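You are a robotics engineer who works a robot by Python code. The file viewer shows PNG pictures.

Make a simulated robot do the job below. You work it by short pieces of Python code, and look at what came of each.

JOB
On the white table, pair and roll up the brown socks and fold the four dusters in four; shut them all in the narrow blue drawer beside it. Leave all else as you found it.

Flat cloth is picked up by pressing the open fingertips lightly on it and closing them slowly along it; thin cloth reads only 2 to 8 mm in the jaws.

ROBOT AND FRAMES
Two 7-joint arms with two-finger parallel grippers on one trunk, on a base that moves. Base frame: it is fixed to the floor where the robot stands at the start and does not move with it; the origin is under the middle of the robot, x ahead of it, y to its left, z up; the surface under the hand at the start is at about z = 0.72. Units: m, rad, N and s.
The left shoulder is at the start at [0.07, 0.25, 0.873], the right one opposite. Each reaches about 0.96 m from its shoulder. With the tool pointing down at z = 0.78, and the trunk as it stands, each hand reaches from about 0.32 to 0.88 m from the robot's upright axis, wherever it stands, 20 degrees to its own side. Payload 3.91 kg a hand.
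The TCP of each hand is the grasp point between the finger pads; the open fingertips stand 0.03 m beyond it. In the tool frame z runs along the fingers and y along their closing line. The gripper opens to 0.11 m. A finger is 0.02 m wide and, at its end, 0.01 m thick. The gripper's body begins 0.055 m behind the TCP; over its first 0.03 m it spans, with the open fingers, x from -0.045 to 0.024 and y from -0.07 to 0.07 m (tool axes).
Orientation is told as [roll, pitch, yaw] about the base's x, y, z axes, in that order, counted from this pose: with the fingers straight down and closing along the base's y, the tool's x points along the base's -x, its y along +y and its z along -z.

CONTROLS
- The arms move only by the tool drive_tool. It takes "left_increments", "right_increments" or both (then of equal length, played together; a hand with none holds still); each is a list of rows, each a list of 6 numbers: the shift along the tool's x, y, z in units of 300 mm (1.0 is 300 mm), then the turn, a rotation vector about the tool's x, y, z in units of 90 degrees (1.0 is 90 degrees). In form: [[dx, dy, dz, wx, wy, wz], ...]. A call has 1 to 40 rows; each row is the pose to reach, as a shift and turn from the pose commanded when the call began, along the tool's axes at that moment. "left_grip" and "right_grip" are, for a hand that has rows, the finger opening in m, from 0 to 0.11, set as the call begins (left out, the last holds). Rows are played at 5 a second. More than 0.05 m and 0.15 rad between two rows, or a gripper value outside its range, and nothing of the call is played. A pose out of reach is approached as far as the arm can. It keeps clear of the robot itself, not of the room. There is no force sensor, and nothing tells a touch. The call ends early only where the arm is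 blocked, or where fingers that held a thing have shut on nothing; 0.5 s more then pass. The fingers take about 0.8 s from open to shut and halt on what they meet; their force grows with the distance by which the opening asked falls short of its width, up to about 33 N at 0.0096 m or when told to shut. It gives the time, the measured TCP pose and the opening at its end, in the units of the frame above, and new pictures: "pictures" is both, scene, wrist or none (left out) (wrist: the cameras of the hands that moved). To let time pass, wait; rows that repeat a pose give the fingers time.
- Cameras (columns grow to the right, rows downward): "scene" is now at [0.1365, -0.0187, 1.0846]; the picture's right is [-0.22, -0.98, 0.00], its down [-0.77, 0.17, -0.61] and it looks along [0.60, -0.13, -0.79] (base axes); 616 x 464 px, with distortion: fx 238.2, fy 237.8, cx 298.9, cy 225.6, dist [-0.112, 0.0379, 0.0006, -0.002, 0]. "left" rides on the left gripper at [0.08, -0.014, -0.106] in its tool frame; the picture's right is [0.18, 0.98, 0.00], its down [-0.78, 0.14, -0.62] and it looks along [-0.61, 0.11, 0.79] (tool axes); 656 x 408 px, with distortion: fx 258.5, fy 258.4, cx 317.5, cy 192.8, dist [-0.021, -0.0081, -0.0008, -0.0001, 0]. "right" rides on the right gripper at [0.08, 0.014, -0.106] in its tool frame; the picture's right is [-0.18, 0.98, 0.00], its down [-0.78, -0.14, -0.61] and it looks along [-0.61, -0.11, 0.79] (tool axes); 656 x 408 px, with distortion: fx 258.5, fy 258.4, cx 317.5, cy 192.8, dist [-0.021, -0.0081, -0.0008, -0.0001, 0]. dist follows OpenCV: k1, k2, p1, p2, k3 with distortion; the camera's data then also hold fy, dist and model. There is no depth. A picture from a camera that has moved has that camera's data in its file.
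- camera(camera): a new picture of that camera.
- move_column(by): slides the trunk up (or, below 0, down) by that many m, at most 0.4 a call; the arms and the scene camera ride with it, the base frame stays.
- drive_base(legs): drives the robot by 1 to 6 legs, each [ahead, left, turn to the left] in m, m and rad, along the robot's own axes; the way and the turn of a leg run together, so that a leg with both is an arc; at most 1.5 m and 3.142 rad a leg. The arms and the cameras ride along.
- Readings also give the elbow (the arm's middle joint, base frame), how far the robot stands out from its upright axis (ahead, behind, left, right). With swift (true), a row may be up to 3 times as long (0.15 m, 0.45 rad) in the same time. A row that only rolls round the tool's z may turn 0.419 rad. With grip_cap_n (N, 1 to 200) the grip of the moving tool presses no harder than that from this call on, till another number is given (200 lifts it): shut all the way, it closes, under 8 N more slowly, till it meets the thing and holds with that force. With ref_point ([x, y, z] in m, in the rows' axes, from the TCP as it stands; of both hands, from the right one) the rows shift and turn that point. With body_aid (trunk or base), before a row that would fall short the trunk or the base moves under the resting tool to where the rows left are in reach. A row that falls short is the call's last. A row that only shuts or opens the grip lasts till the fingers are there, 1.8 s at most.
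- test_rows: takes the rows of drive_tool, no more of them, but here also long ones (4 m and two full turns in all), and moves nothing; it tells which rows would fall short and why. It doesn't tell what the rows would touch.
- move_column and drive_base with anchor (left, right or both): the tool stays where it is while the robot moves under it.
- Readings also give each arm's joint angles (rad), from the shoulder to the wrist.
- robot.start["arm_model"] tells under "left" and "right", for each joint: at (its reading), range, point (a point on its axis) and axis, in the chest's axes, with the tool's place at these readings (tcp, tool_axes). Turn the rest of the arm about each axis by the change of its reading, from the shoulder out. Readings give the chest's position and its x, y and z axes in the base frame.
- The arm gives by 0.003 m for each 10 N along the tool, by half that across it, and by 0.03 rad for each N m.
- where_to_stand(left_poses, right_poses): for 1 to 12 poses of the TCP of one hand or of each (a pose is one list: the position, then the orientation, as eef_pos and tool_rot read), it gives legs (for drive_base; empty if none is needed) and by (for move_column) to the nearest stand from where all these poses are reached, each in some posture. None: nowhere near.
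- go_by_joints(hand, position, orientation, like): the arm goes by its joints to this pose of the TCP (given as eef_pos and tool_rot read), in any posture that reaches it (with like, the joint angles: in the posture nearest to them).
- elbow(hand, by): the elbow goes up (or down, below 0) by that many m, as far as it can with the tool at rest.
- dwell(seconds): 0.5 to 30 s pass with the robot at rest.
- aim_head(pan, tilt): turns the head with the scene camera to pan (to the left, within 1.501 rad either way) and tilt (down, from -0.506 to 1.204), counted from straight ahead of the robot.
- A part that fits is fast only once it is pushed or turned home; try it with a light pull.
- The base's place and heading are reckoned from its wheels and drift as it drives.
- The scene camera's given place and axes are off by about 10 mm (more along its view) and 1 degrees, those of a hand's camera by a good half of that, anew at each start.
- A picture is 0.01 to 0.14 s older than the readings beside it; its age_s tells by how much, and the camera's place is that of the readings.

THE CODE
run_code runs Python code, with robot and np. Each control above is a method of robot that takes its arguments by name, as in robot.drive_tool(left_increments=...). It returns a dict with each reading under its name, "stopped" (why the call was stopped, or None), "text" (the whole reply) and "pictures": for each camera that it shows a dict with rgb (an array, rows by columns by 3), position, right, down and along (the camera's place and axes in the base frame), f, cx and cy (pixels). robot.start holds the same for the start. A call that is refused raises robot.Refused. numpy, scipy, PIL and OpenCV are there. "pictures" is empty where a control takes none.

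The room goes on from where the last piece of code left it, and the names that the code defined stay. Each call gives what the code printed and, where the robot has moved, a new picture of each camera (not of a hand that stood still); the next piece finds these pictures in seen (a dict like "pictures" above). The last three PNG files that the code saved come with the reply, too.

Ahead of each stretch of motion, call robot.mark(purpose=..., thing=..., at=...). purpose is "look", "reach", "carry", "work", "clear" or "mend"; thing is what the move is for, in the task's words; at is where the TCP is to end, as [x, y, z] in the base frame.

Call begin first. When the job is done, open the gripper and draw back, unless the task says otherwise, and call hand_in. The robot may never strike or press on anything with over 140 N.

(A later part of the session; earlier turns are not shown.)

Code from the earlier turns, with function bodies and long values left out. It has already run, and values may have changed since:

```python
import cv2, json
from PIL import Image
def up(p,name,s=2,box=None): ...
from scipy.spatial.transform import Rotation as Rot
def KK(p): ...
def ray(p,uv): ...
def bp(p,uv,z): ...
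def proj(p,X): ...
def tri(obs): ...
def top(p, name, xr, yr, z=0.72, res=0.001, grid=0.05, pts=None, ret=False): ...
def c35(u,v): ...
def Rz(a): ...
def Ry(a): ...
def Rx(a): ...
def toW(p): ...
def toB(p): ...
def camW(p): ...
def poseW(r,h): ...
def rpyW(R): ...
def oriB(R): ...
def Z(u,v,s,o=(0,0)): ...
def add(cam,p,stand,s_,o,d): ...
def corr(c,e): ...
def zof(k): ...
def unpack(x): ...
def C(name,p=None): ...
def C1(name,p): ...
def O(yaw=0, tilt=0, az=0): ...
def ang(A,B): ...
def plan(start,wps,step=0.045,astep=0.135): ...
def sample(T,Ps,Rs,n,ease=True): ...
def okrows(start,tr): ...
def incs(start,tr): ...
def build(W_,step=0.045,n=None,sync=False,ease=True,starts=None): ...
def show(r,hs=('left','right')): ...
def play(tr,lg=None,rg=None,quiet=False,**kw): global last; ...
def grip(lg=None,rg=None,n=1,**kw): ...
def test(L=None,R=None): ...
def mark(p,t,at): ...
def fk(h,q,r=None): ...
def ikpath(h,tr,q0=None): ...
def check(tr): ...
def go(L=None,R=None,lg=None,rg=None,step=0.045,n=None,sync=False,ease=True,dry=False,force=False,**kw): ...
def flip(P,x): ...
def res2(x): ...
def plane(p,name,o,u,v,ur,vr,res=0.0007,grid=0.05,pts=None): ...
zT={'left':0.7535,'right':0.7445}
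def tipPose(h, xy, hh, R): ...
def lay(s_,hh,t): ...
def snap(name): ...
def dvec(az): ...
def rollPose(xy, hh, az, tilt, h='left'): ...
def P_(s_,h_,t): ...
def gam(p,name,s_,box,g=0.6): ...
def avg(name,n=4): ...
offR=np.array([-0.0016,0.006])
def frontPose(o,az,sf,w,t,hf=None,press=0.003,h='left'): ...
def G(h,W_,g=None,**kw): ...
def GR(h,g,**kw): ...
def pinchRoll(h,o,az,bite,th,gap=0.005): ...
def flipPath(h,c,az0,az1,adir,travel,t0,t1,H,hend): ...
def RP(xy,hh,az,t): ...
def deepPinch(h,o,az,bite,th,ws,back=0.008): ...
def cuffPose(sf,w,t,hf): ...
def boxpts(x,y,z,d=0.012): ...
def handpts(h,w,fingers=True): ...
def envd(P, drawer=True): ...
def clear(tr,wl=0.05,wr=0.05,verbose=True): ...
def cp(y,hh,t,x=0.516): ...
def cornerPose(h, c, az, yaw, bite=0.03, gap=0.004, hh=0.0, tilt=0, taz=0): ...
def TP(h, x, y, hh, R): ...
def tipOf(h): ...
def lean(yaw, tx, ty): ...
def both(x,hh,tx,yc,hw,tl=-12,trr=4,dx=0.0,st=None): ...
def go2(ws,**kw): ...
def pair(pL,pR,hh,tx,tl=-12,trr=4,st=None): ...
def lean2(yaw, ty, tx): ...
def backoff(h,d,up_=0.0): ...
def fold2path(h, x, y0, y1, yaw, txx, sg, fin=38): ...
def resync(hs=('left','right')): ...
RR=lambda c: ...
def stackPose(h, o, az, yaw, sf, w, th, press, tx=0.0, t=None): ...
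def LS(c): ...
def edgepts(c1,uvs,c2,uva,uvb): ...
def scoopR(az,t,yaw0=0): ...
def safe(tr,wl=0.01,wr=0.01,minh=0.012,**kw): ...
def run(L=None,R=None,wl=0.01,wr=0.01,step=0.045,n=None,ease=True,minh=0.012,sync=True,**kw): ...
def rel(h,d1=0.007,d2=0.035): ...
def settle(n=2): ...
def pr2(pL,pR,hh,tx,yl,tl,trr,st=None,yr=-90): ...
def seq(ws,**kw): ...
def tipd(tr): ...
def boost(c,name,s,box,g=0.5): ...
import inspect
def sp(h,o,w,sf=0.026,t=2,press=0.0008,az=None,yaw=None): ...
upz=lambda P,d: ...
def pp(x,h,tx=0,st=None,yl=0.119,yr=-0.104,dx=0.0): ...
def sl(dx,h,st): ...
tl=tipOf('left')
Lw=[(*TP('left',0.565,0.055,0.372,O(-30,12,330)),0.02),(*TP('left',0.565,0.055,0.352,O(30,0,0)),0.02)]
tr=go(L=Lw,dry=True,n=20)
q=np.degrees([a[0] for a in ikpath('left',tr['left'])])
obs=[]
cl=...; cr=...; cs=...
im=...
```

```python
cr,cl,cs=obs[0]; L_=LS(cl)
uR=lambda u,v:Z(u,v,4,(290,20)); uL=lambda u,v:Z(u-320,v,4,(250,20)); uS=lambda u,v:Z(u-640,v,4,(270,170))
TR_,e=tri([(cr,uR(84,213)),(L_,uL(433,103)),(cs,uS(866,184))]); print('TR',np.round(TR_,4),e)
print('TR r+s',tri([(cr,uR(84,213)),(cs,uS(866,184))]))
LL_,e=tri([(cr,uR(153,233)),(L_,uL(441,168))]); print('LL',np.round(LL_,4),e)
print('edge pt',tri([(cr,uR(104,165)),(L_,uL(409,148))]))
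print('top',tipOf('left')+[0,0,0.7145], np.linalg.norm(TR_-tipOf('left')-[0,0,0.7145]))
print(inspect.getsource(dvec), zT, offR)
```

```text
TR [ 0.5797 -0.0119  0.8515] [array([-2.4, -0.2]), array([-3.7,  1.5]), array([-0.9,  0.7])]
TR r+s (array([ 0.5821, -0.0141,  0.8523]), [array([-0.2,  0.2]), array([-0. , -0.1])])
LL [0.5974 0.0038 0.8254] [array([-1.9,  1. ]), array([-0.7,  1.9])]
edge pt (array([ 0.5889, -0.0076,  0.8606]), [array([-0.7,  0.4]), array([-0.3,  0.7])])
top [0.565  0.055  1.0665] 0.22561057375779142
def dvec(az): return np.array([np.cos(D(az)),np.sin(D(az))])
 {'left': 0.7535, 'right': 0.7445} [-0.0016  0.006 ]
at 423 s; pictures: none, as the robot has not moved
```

```python
TR_=np.array([0.582,-0.014,0.8523])
Ra=O(-102,70,78)
tipc=TR_+np.array([0.0075,0.0,0])+0.015*Ra[:,2]+0.012*Ra[:,0]; tipc[0]=0.5895; print(tipc)
pg=tipc-0.03*Ra[:,2]-np.array([-0.001,0,0.002])
Rw=[(pg-0.06*Ra[:,2],Ra,0.04),(pg,Ra,0.015)]
mark('mend','green duster',pg)
run(R=Rw,rg=0.03,wl=0.004,wr=0.03)
cr=snap('right'); cl=snap('left'); up(cr,'a.png',4,(220,60,420,240)); up(cl,'b.png',4,(200,0,400,160))
```

```text
[0.5895 0.0038 0.8584]
hands 0.136 @ 8 | body-env L,R [0.444 0.127] [0 8] | all-env L,R [0.359 0.127] [0 8] n 9
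right p [ 0.5841 -0.0236  0.8686] err [-0.5  0.1  1.9] [-0.002 -0.    -0.001] w 0.0303 q [1.272, 0.731, -1.721, 1.777, -0.583, 0.246, -1.374] elb [ 0.37 -0.5   1.05]
t 425.1 stopped None chest z 1.1421
at 427 s; pictures: scene, right, a.png, b.png
```

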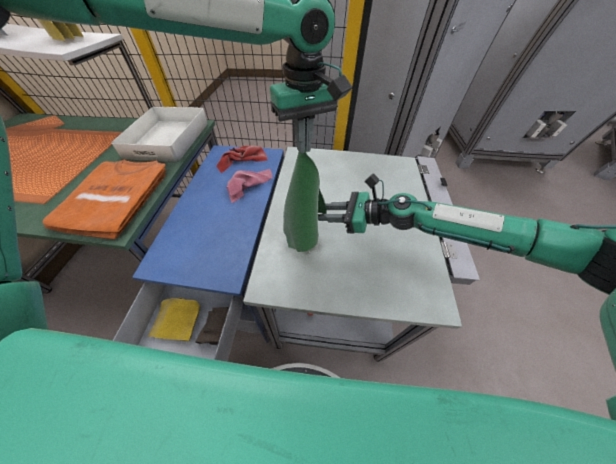

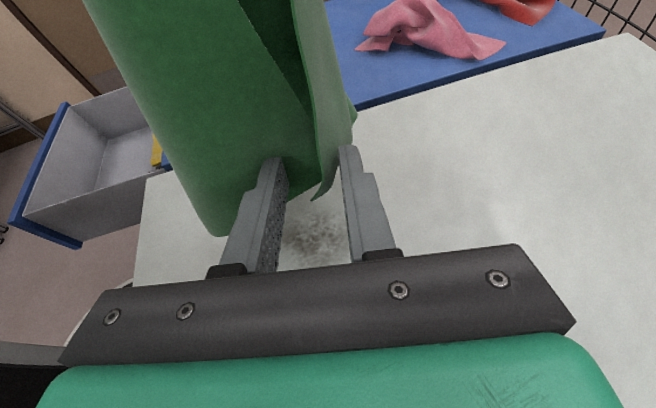

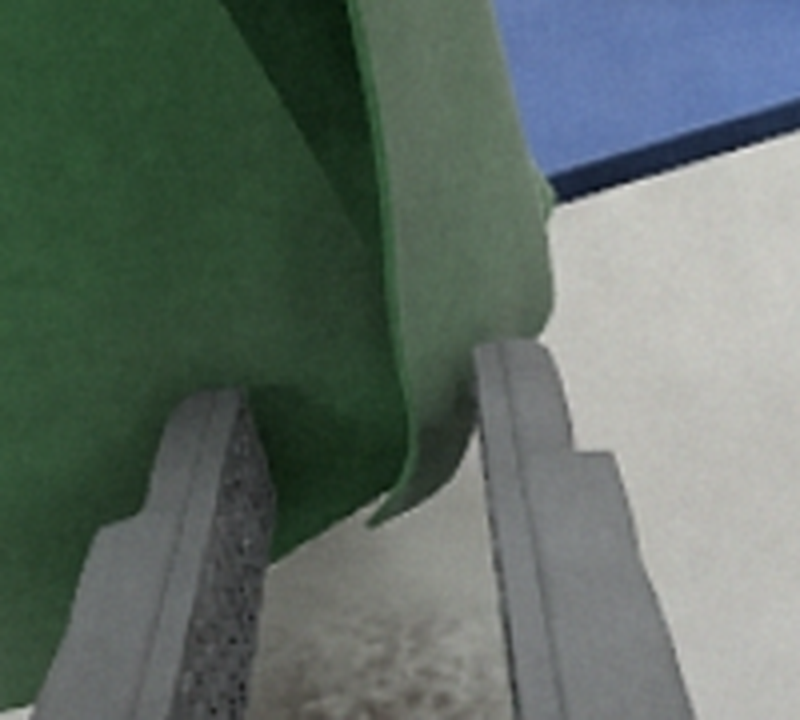

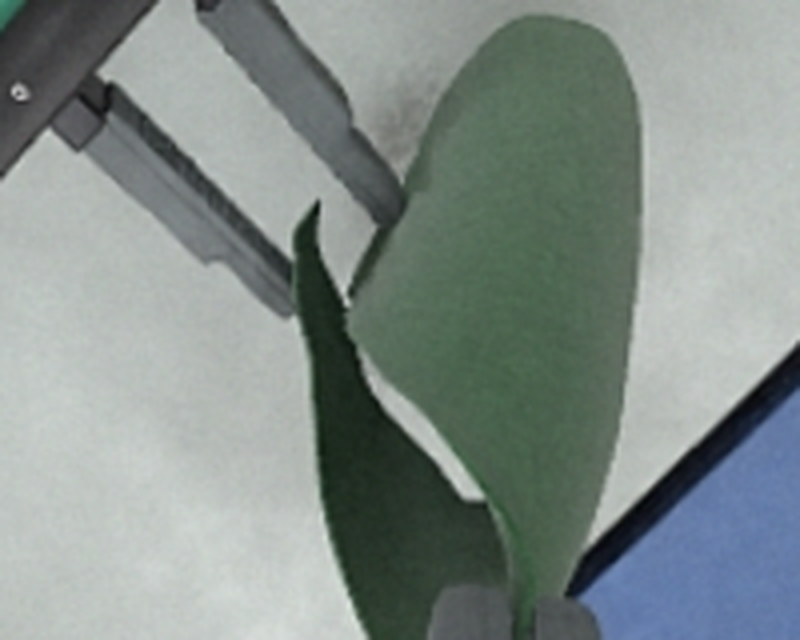

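```python
r=grip(rg=0,grip_cap_n=20)
cr=snap('right'); cl=snap('left'); up(cr,'a.png',4,(220,60,420,240)); up(cl,'b.png',4,(200,0,400,160))
```

```text
right p [ 0.584  -0.0241  0.8687] err [-0.7 -0.4  2. ] [ 0.002 -0.003  0.001] w 0.0019 q [1.265, 0.735, -1.714, 1.777, -0.583, 0.25, -1.379] elb [ 0.37 -0.51  1.05]
t 428.5 stopped None chest z 1.1421
at 430 s; pictures: scene, right, a.png, b.png
```

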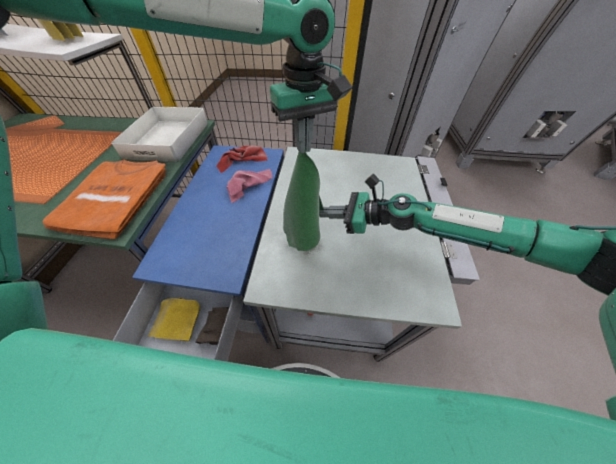

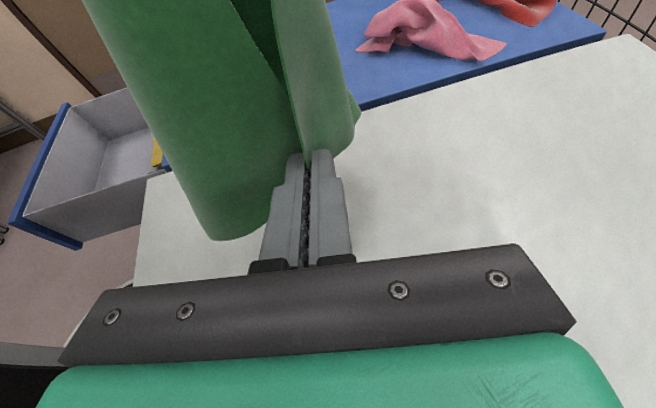

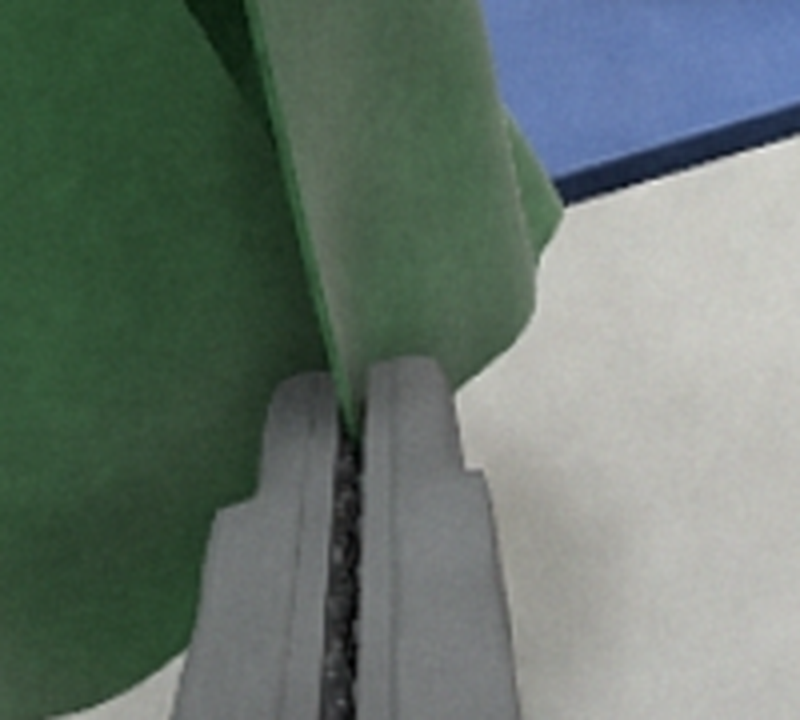

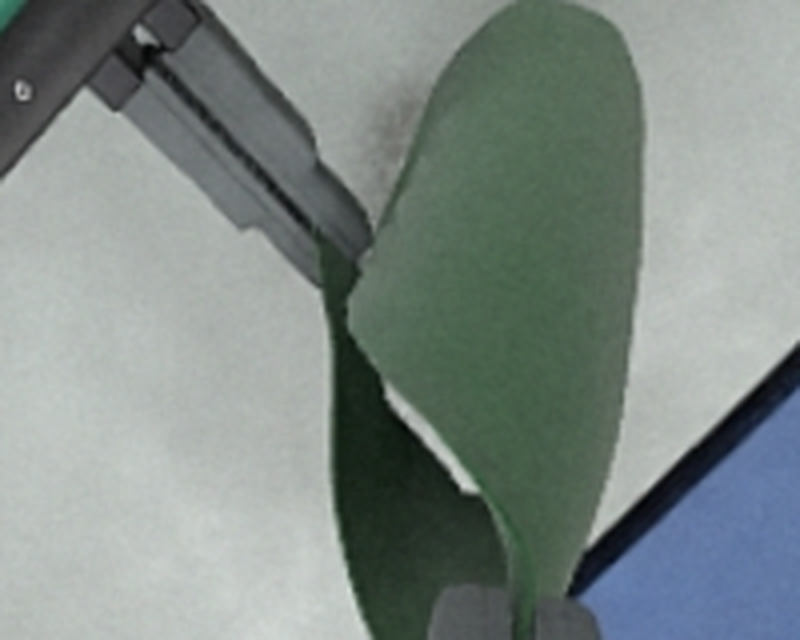

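```python
print(tipOf('left'),tipOf('right'))
def pq(x,h,tx=0,st=None,s=0.243,tl=-26,trr=2,yc=0.005,yl=-90):
    return pr2((x,yc+s/2),(x,yc-s/2),h,tx,yl,tl,trr,st)
w1=(TP('left',0.545,0.075,0.345,O(-10,8,290)),TP('right',0.565,-0.045,0.19,O(-98,52,82)))
w2=(TP('left',0.49,0.105,0.32,O(-55,18,280)),TP('right',0.50,-0.098,0.255,O(-93,24,87)))
ws=[w1,w2,pq(0.43,0.295,0,0.035)]
tr=go2(ws,dry=True,n=20); clear(tr); print(tipd(tr))
for h in tr:
    q=np.degrees([a[0] for a in ikpath(h,tr[h])]); print(h,np.round(q.min(0)),np.round(q.max(0)),np.round(q[-1]))
```

```text
[0.565 0.055 0.352] [0.5905 0.0038 0.1419]
20 every row is in reach
hands 0.111 @ 10 | body-env L,R [0.368 0.131] [19  0] | all-env L,R [0.298 0.131] [19  0] n 20
[0.216, 0.211, 0.207, 0.203, 0.2, 0.198, 0.197, 0.196, 0.197, 0.198, 0.201, 0.205, 0.209, 0.214, 0.218, 0.223, 0.228, 0.234, 0.241, 0.243]
left [ 110.   20. -115.   95.  111.  -78.  -19.] [126.  55. -99. 129. 123. -64.  91.] [110.  55. -99. 129. 111. -64. -19.]
right [  74.   21. -140.  101.  -49.   15.  -78.] [ 147.   43. -100.  125.  -34.   49.  -26.] [ 147.   21. -140.  125.  -47.   49.  -26.]
at 430 s; pictures: scene
```

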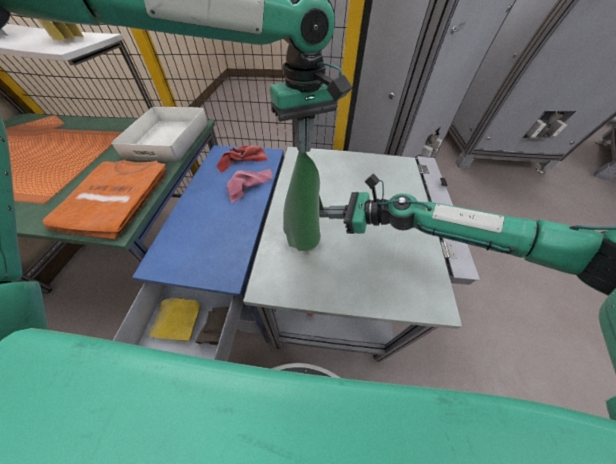

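```python
mark('mend','green duster',ws[-1][0][0])
safe(tr)
robot.dwell(seconds=0.8)
cs=snap('scene'); cl=snap('left'); cr=snap('right')
up(cs,'a.png',5,(230,140,420,320)); up(cl,'b.png',3,(200,0,460,220)); up(cr,'c.png',3,(200,0,460,220))
```

```text
hands 0.111 @ 10 | body-env L,R [0.368 0.131] [19  0] | all-env L,R [0.298 0.131] [19  0] n 20
left p [0.4293 0.1327 1.0452] err [-2.3 -0.9 -0.3] [ 0.004  0.002 -0.002] w 0.0019 q [1.915, 0.962, -1.724, 2.264, 1.941, -1.117, -0.321] elb [0.3  0.56 1.22]
right p [ 0.429  -0.1172  1.0412] err [-1.   0.4  1.7] [ 0.002 -0.007 -0.001] w 0.0019 q [2.379, 0.546, -2.19, 2.203, -1.056, 1.073, -0.253] elb [ 0.32 -0.45  1.39]
t 434.5 stopped None chest z 1.1422
at 437 s; pictures: scene, right, left, a.png, b.png, c.png
```

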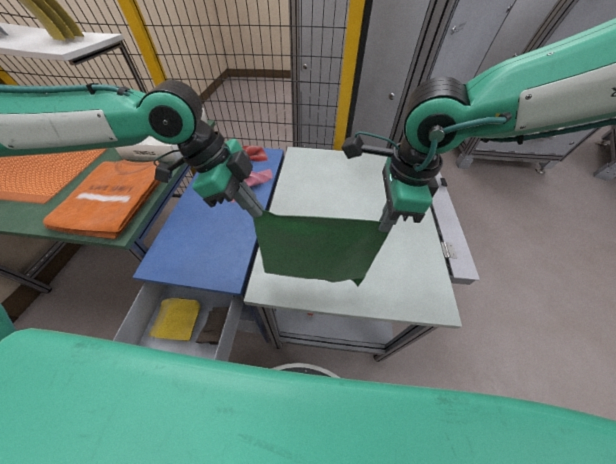

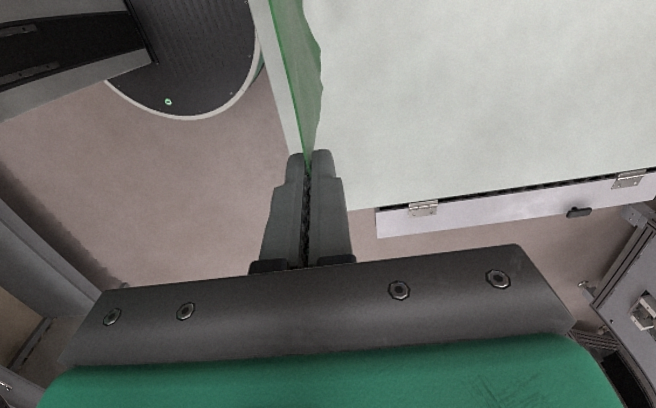

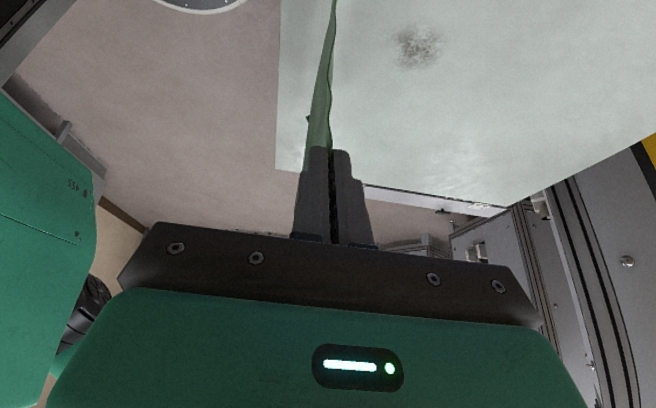

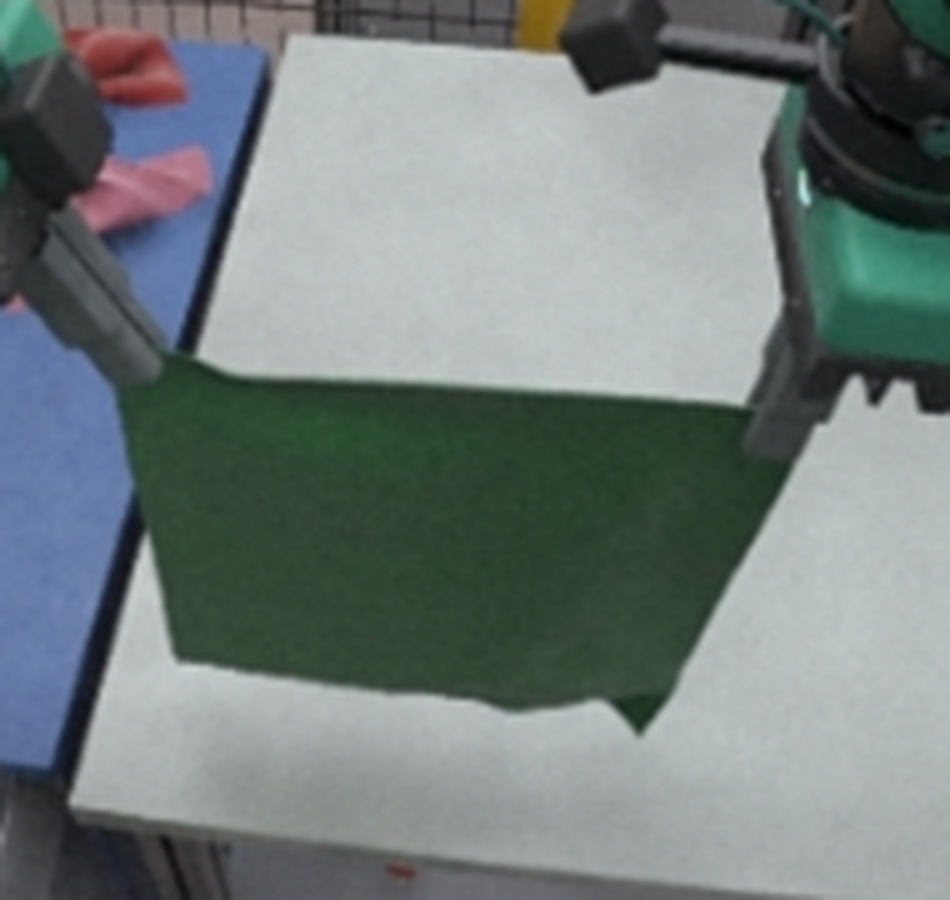

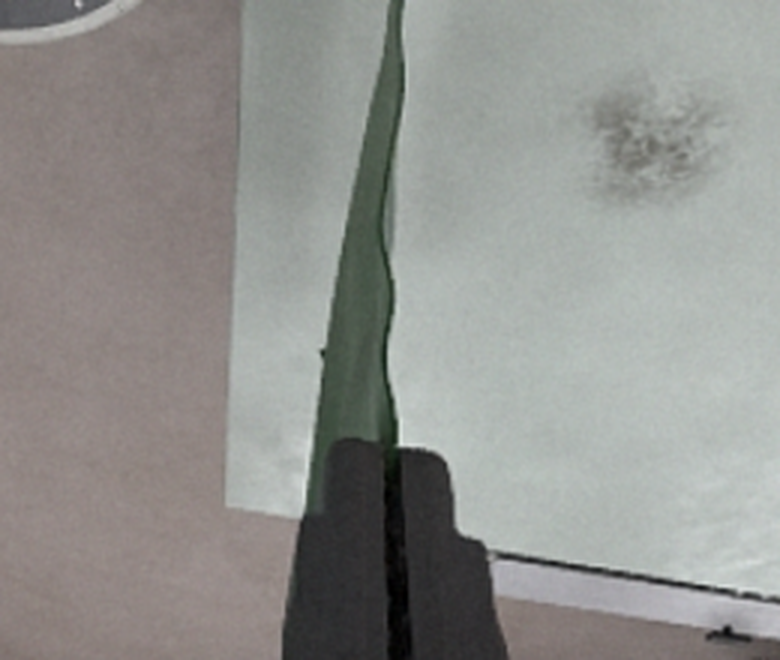

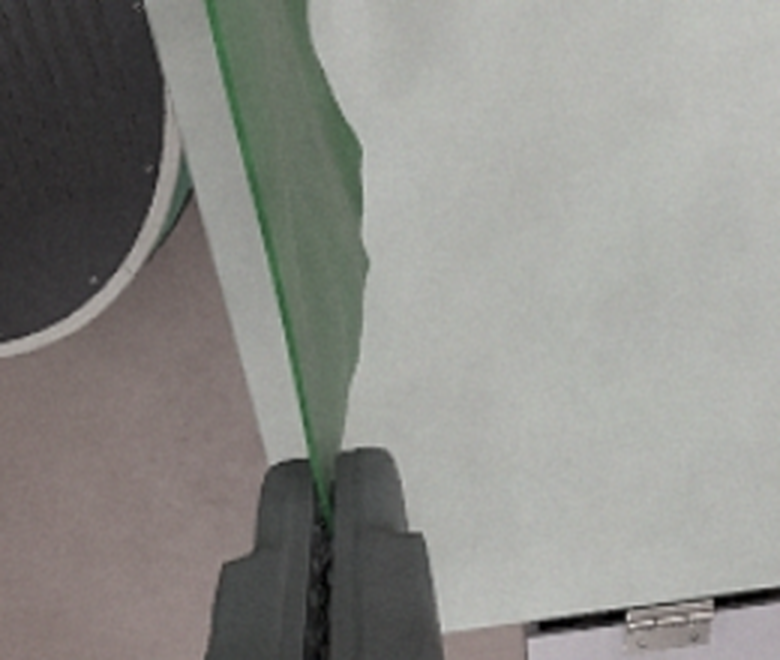

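```python
for uv in [(177,660),(400,692),(515,712),(665,695),(230,378),(740,407)]:
    d=ray(cs,Z(*uv,5,(230,140)))[0]; o=np.array(cs['position']); X=o+d*(0.43-o[0])/d[0]; print(np.round(X-[0,0,0.7145],3))
ws=[pq(0.345,0.28,-12,0.03),pq(0.315,0.20,-16,0.028),pq(0.39,0.165,-16,0.03,tl=-22),pq(0.51,0.128,-12,0.04,tl=-20),pq(0.62,0.10,-5,0.035,tl=-18)]
tr=go2(ws,dry=True); clear(tr); print(tipd(tr))
for h in tr:
    q=np.degrees([a[0] for a in ikpath(h,tr[h])]); print(h,np.round(q.min(0)),np.round(q.max(0)),np.round(q[-1]))
```

```text
[0.43  0.139 0.057]
[0.43  0.016 0.048]
[ 0.43  -0.048  0.038]
[ 0.43  -0.122  0.076]
[0.43 0.09 0.3 ]
[ 0.43  -0.101  0.31 ]
16 every row is in reach
hands 0.127 @ 15 | body-env L,R [0.175 0.175] [15 15] | all-env L,R [0.101 0.095] [15 15] n 16
[0.243, 0.243, 0.243, 0.243, 0.243, 0.243, 0.243, 0.243, 0.243, 0.243, 0.243, 0.243, 0.243, 0.243, 0.243, 0.243]
left [  90.   35. -108.   88.  107.  -64.  -42.] [109.  58. -99. 140. 118. -58. -12.] [  90.   35. -107.   88.  107.  -62.  -42.]
right [ 105.   19. -132.   86.  -64.   52.  -38.] [ 135.   32. -124.  136.  -53.   62.   -9.] [ 105.   19. -131.   86.  -64.   58.  -38.]
at 437 s; pictures: scene
```

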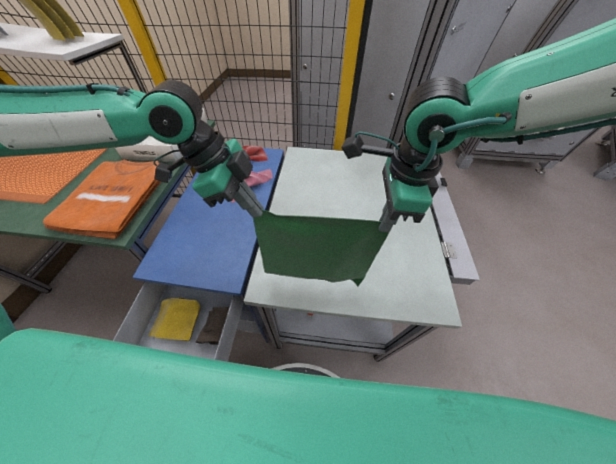

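```python
ws=[pq(0.318,0.278,-20,0.028),pq(0.312,0.20,-21,0.025),pq(0.39,0.165,-18,0.03,tl=-22),pq(0.51,0.128,-12,0.04,tl=-20),pq(0.62,0.10,-5,0.035,tl=-18)]
mark('mend','green duster',ws[-1][0][0])
seq(ws)
cs=avg('scene',4); cl=snap('left'); cr=snap('right')
top(cs,'a.png',(0.38,0.72),(-0.20,0.22),z=0.7145,res=0.0005); up(cl,'b.png',3,(150,0,410,220)); up(cr,'c.png',3,(150,0,410,220))
```

```text
hands 0.127 @ 16 | body-env L,R [0.175 0.175] [16 16] | all-env L,R [0.103 0.097] [16 16] n 17
left p [0.6223 0.1298 0.8523] err [-1.8 -0.   0.4] [ 0.001  0.    -0.003] w 0.0019 q [1.587, 0.614, -1.871, 1.562, 1.868, -1.087, -0.724] elb [0.41 0.46 1.14]
right p [ 0.6224 -0.1169  0.846 ] err [-0.2  0.7  1.6] [ 0.004 -0.    -0.002] w 0.0019 q [1.798, 0.386, -2.196, 1.52, -1.196, 1.072, -0.621] elb [ 0.44 -0.39  1.22]
t 440.8 stopped None chest z 1.1419
at 441 s; pictures: scene, right, left, a.png, b.png, c.png
```

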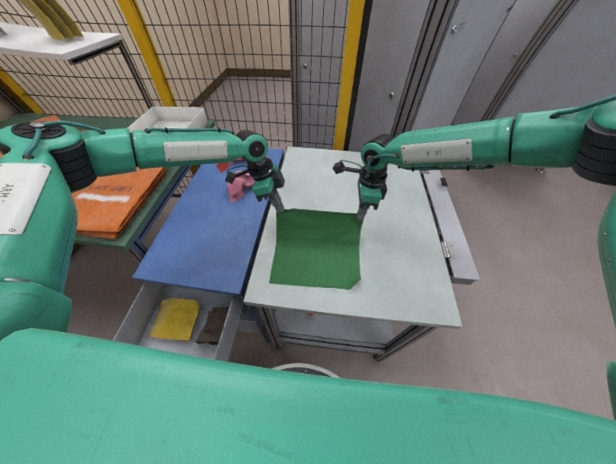

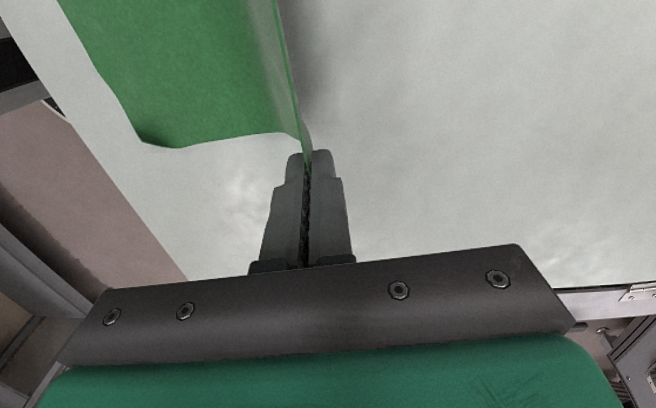

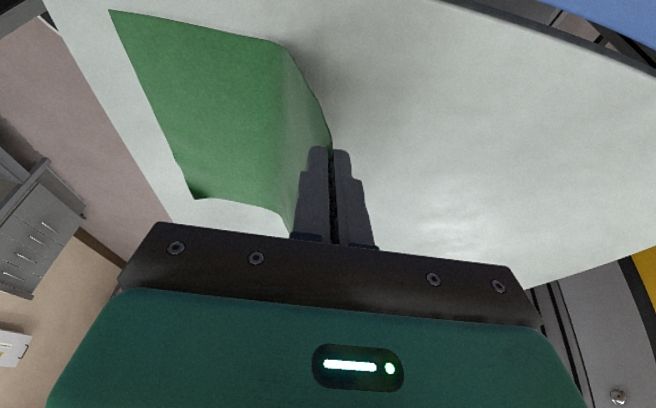

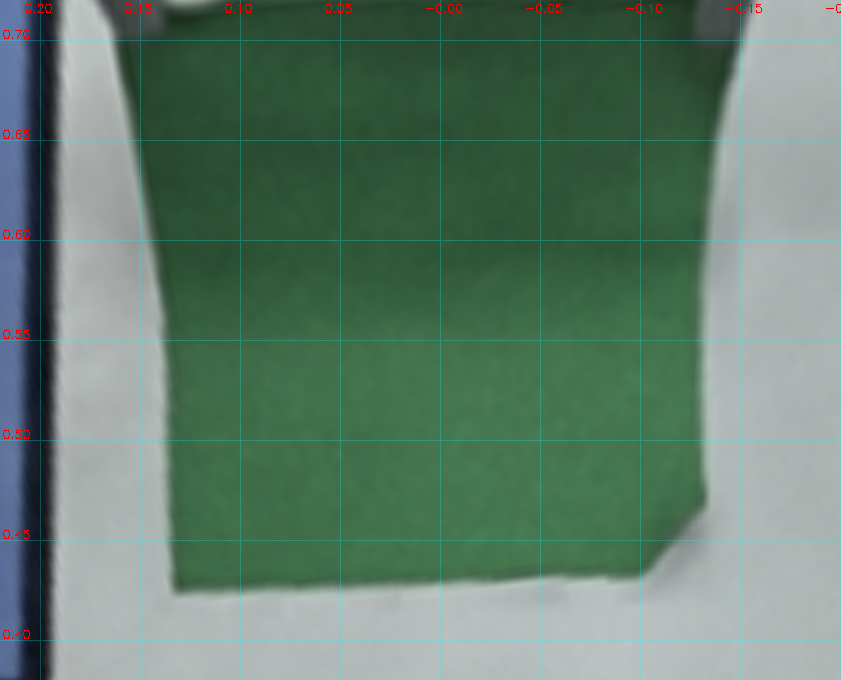

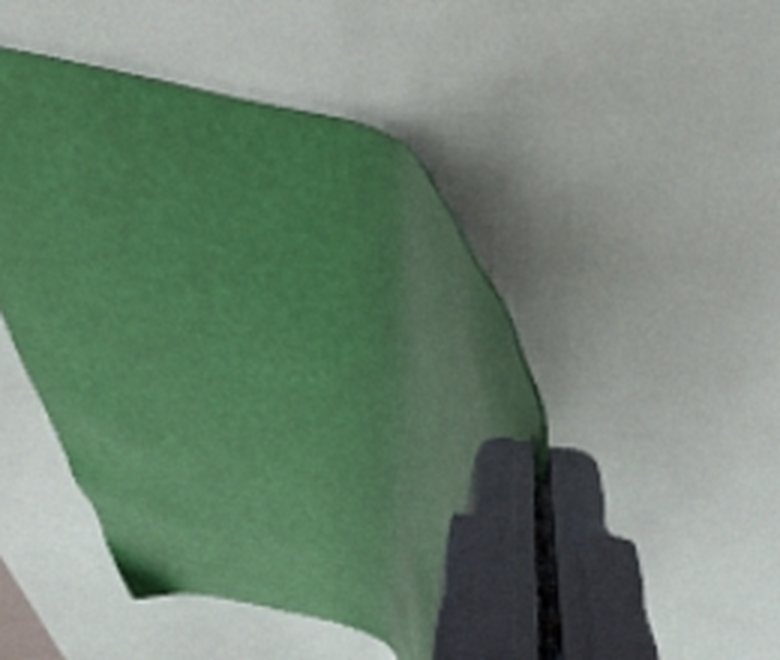

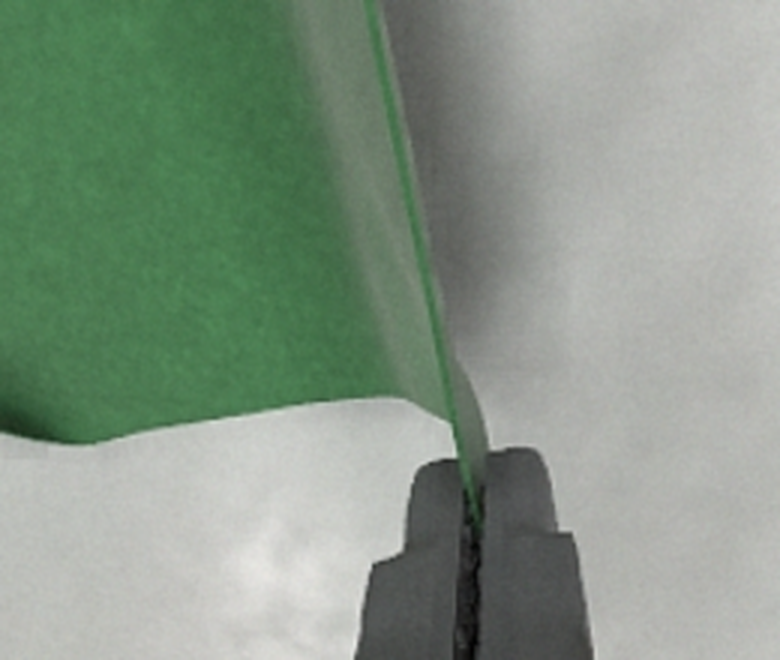

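```python
def pf(x,h,tx,st=None,dx=0.0,tl=-16,trr=0,yL=0.1255,yR=-0.1175): return pr2((x-dx,yL),(x+dx,yR),h,tx,-90,tl,trr,st)
ws=[pf(0.56,0.112,3,0.035,0.002),pf(0.51,0.096,14,0.03,0.004),pf(0.47,0.06,26,0.025,0.005),pf(0.447,0.016,34,0.02,0.006)]
tr=go2(ws,dry=True); clear(tr); print(tipd(tr))
for h in tr:
    q=np.degrees([a[0] for a in ikpath(h,tr[h])]); print(h,np.round(q.min(0)),np.round(q.max(0)),np.round(q[-1]))
```

```text
11 every row is in reach
hands 0.119 @ 10 | body-env L,R [0.05  0.048] [10 10] | all-env L,R [ 0.001 -0.006] [10 10] n 11
[0.243, 0.243, 0.243, 0.243, 0.243, 0.243, 0.243, 0.243, 0.243, 0.243, 0.243]
left [  76.   36. -121.   92.   12.  -62.  -40.] [  97.   46. -108.  133.  105.  -51.   20.] [  76.   45. -121.  133.   12.  -62.   20.]
right [  93.   21. -138.   89. -154.   50.  -33.] [ 112.   24. -127.  129.  -70.   73.   43.] [  93.   21. -138.  129. -154.   73.   43.]
at 441 s; pictures: scene
```

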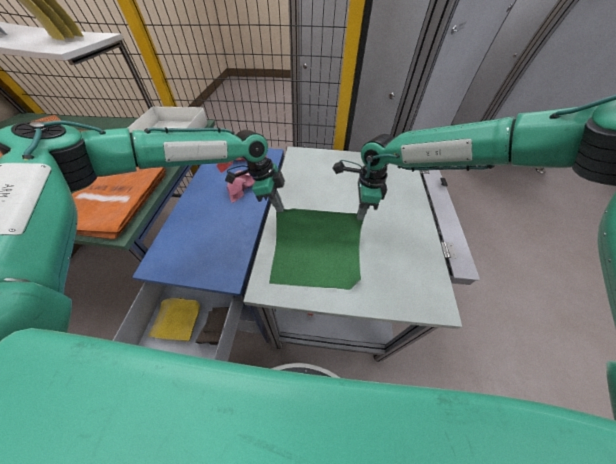

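```python
ws=[pf(0.56,0.112,3,0.035,0.002),pf(0.51,0.096,13,0.03,0.004),pf(0.47,0.06,24,0.025,0.005),pf(0.447,0.016,31,0.02,0.006)]
mark('mend','green duster',ws[-1][0][0])
seq(ws)
cs=avg('scene',4); cl=snap('left'); cr=snap('right')
top(cs,'a.png',(0.36,0.62),(-0.20,0.22),z=0.7145,res=0.0005); up(cl,'b.png',2.5,(230,0,560,260)); up(cr,'c.png',2.5,(200,0,530,260))
```

```text
hands 0.119 @ 9 | body-env L,R [0.054 0.052] [9 9] | all-env L,R [0.013 0.006] [9 9] n 10
left p [0.4267 0.1271 0.7649] err [-1.  -0.7  0.7] [0.005 0.001 0.   ] w 0.0019 q [1.326, 0.792, -2.089, 2.316, 0.295, -1.063, 0.314] elb [0.35 0.52 1.06]
right p [ 0.4371 -0.1166  0.7581] err [-0.4  0.9  1.9] [ 0.002 -0.003 -0.001] w 0.0019 q [1.515, 0.475, -2.269, 2.246, -2.641, 1.316, 0.569] elb [ 0.43 -0.42  1.11]
t 443.9 stopped None chest z 1.1433
at 444 s; pictures: scene, right, left, a.png, b.png, c.png
```

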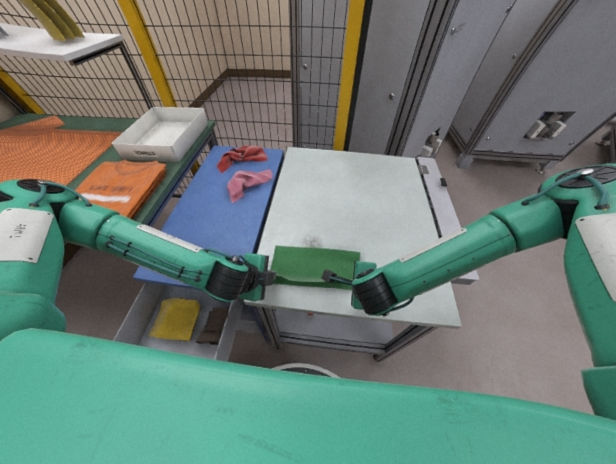

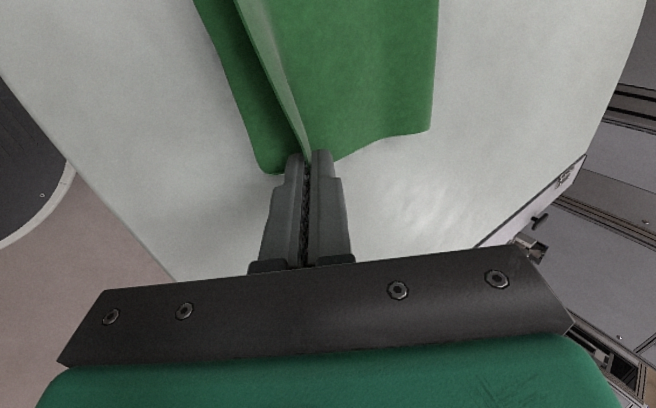

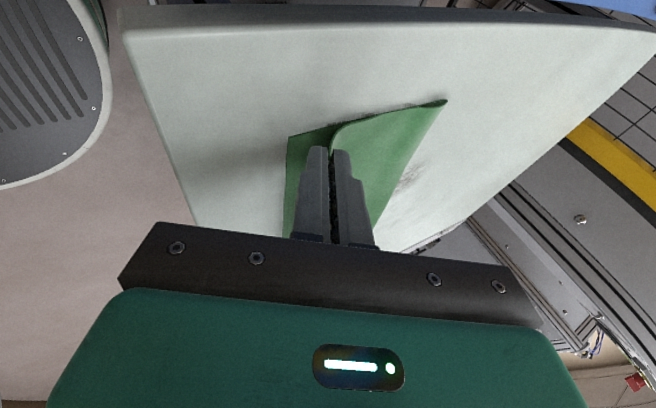

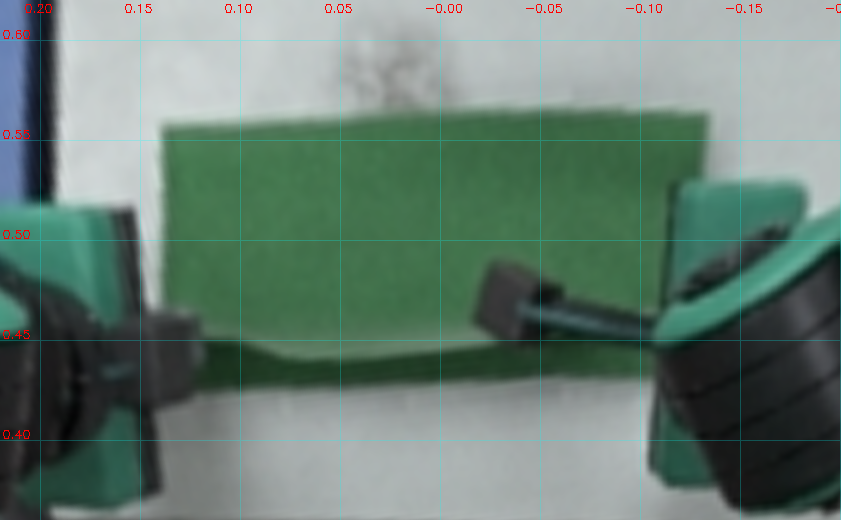

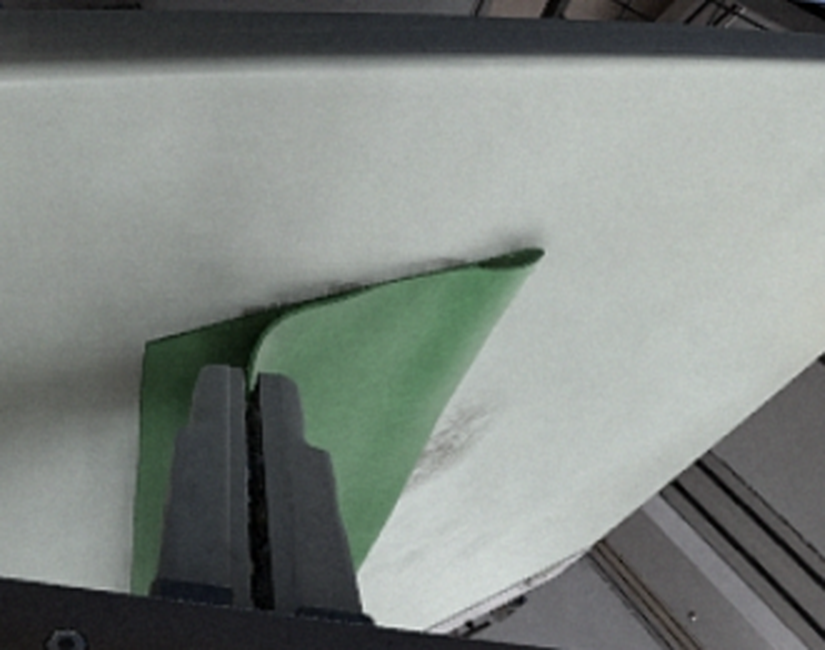

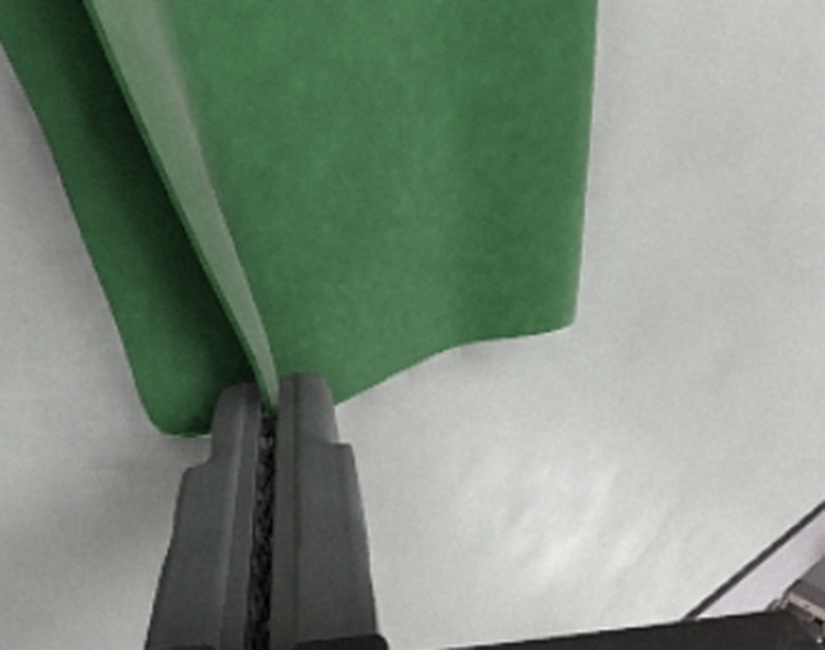

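```python
Lw=rel('left',0.007,0.035)+[TP('left',0.44,0.18,0.065,lean(-50,12,-36)),TP('left',0.483,0.212,0.045,lean(0,0,-52))]
Rw=rel('right',0.007,0.035)+[TP('right',0.49,-0.04,0.07,lean(-90,14,10)),TP('right',0.541,0.110,0.04,lean(-90,0,16))]
tr=go(L=Lw,R=Rw,sync=True,dry=True); clear(tr,0.016,0.016)
mark('clear','green duster',Rw[-1][0])
grip(lg=0.016,rg=0.016,quiet=True)
safe({h:v[:4] for h,v in tr.items()},0.016,0.016,quiet=True) if False else None
safe(tr,0.016,0.016)
cs=avg('scene',4); cl=avg('left',2); cr=avg('right',2)
top(cs,'a.png',(0.36,0.62),(-0.20,0.22),z=0.7145,res=0.0005); up(cl,'b.png',5,(180,0,380,200)); top(cr,'c.png',(0.40,0.60),(0.0,0.18),z=0.7165,res=0.00025,grid=0.02)
```

```text
20 every row is in reach
hands 0.064 @ 19 | body-env L,R [0.05  0.054] [19  0] | all-env L,R [0.013 0.006] [0 0] n 20
hands 0.064 @ 19 | body-env L,R [0.05  0.054] [19  0] | all-env L,R [0.013 0.006] [0 0] n 20
left p [0.4833 0.2285 0.7882] err [-1.3 -1.2  1.2] [-0.001  0.002 -0.001] w 0.0159 q [1.318, 1.134, -1.908, 1.873, 2.382, -0.632, 0.035] elb [0.25 0.6  1.09]
right p [0.5409 0.1014 0.7851] err [-0.1 -0.3  1.8] [ 0.002 -0.007 -0.006] w 0.0159 q [1.497, 0.143, -1.936, 1.55, -1.606, 0.915, -0.15] elb [ 0.47 -0.29  1.11]
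t 449.7 stopped None chest z 1.1429
at 450 s; pictures: scene, right, left, a.png, b.png, c.png
```

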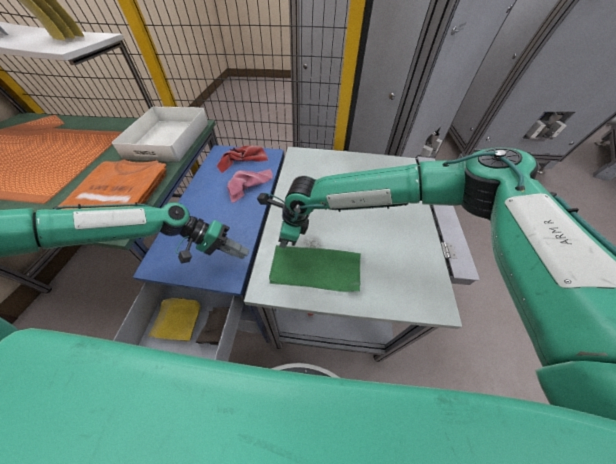

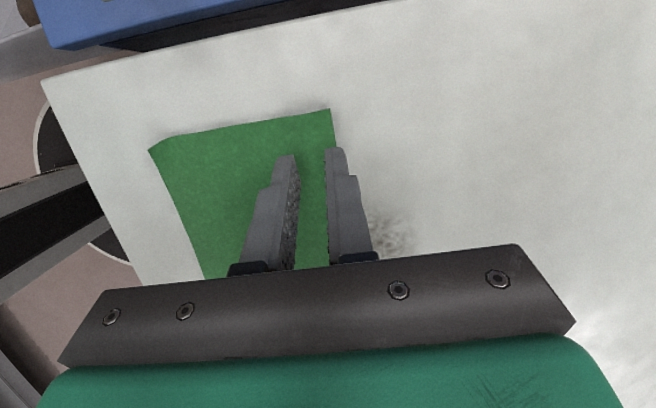

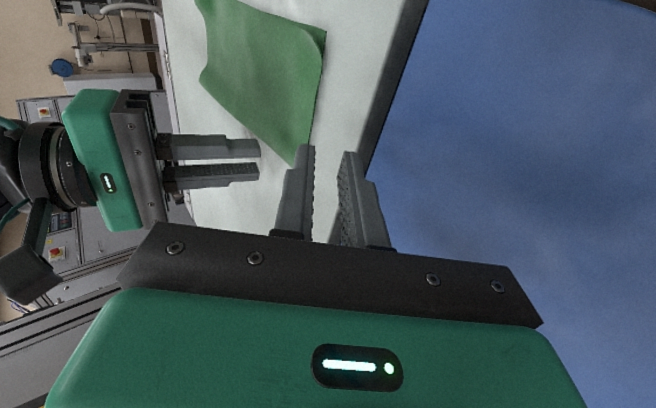

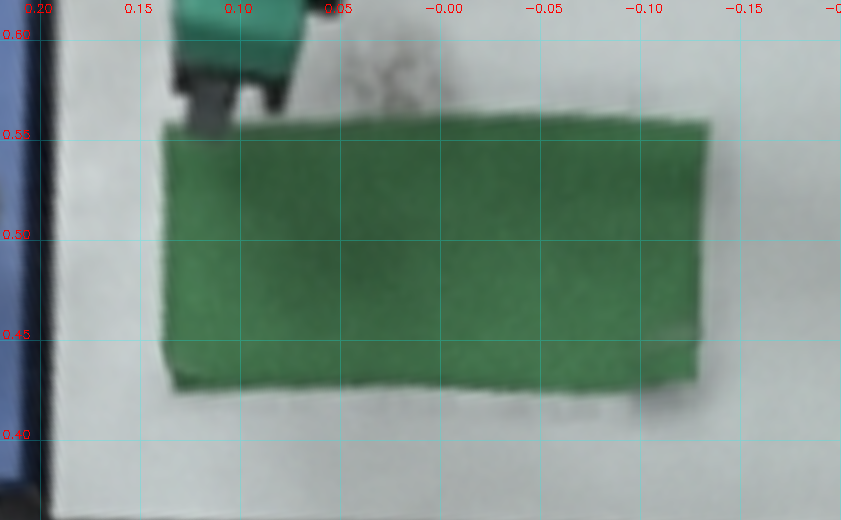

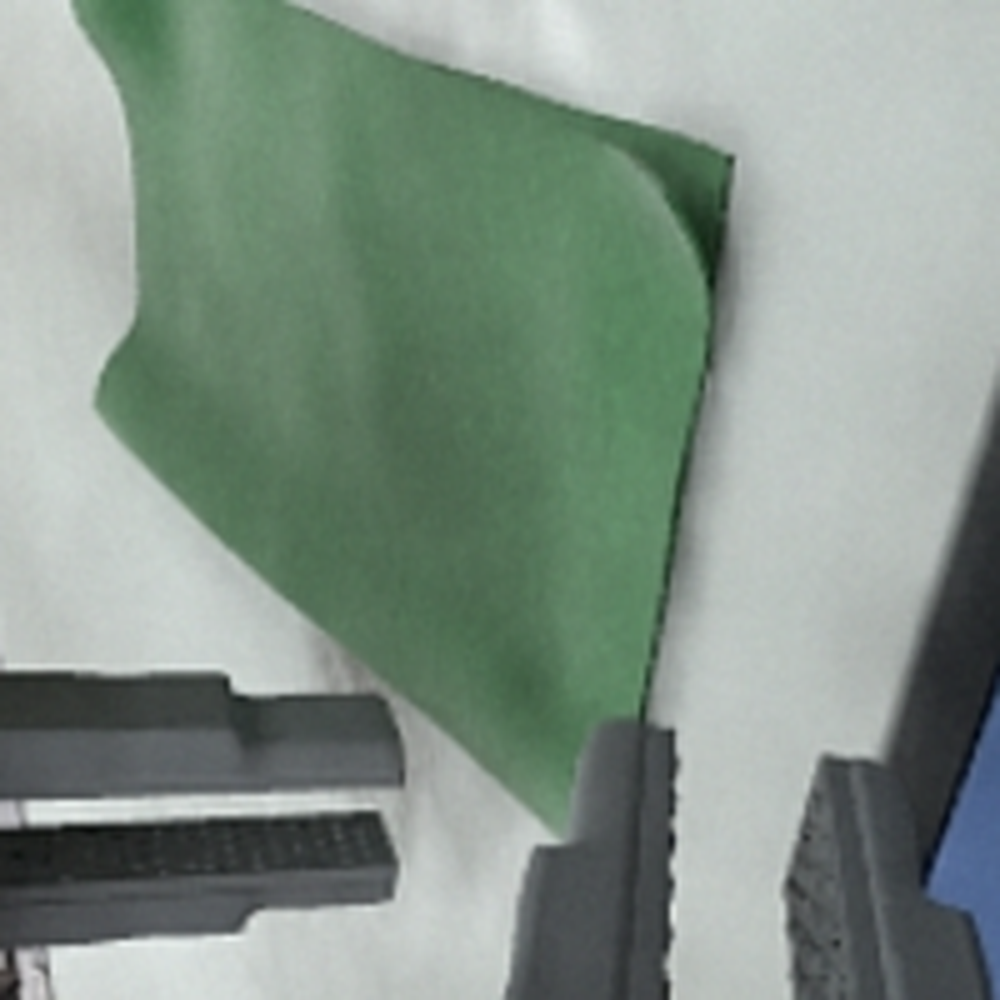

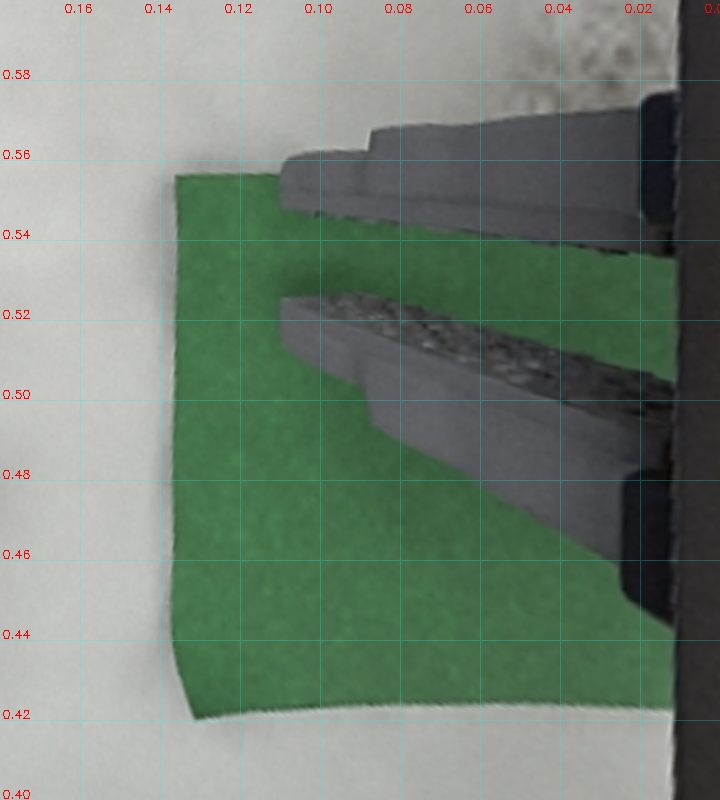

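```python
def Rxd(a): return Rot.from_euler('x',a,degrees=True).as_matrix()
def spR(o,w,az=180,sf=0.023,t=2,press=0.0): return stackPose('right',o,az,az-270,sf,w,0,press,tx=-16,t=t)
oS=np.array([0.5562,0.114])
a=spR(oS,0.032); print(a[1][:,2])
mark('work','green duster',a[0])
run(R=[(*upz(a,0.015),0.02),(*a,0.012)],rg=0.032,wl=0.016,wr=0.032)
run(R=[spR(oS,0.016,t=3)],rg=0.016,wl=0.016,wr=0.016,ease=False,quiet=True)
r=run(R=[spR(oS,0.004,t=4)],rg=0,wl=0.016,ease=False)
print(tipOf('right'))
if r['right_gripper_width']>0.0023:
    run(R=[(*TP('right',0.53,0.109,0.03,Rxd(7)@lean(-90,-20,16)),0.025),(*TP('right',0.515,0.096,0.072,Rxd(17)@lean(-90,-36,16)),0.025)],wl=0.016,wr=0.004)
cs=avg('scene',4); cl=avg('left',2); cr=avg('right',2)
top(cs,'a.png',(0.36,0.62),(-0.20,0.22),z=0.7145,res=0.0005); up(cl,'b.png',4,(150,0,400,230)); up(cr,'c.png',4,(150,20,400,250))
```

```text
[-0.0335  0.2756 -0.9607]
hands 0.056 @ 2 | body-env L,R [0.05  0.068] [0 3] | all-env L,R [ 0.038 -0.002] [0 3] n 4
right p [0.5509 0.106  0.7493] err [0.7 0.3 2.9] [ 0.004 -0.002 -0.005] w 0.0318 q [1.438, 0.11, -1.95, 1.438, -1.553, 0.894, -0.244] elb [ 0.47 -0.28  1.08]
t 450.9 stopped None chest z 1.1417
hands 0.056 @ 0 | body-env L,R [0.05  0.067] [0 0] | all-env L,R [ 0.038 -0.002] [0 0] n 1
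hands 0.056 @ 0 | body-env L,R [0.05  0.066] [0 0] | all-env L,R [ 0.038 -0.002] [0 0] n 1
right p [0.538  0.1059 0.7496] err [0.7 0.1 3.4] [-0.003 -0.009 -0.004] w 0.0 q [1.435, 0.113, -1.948, 1.463, -1.543, 0.908, -0.23] elb [ 0.47 -0.28  1.08]
t 452.4 stopped None chest z 1.1417
[0.5352 0.114  0.0029]
at 453 s; pictures: scene, right, a.png, b.png, c.png
```

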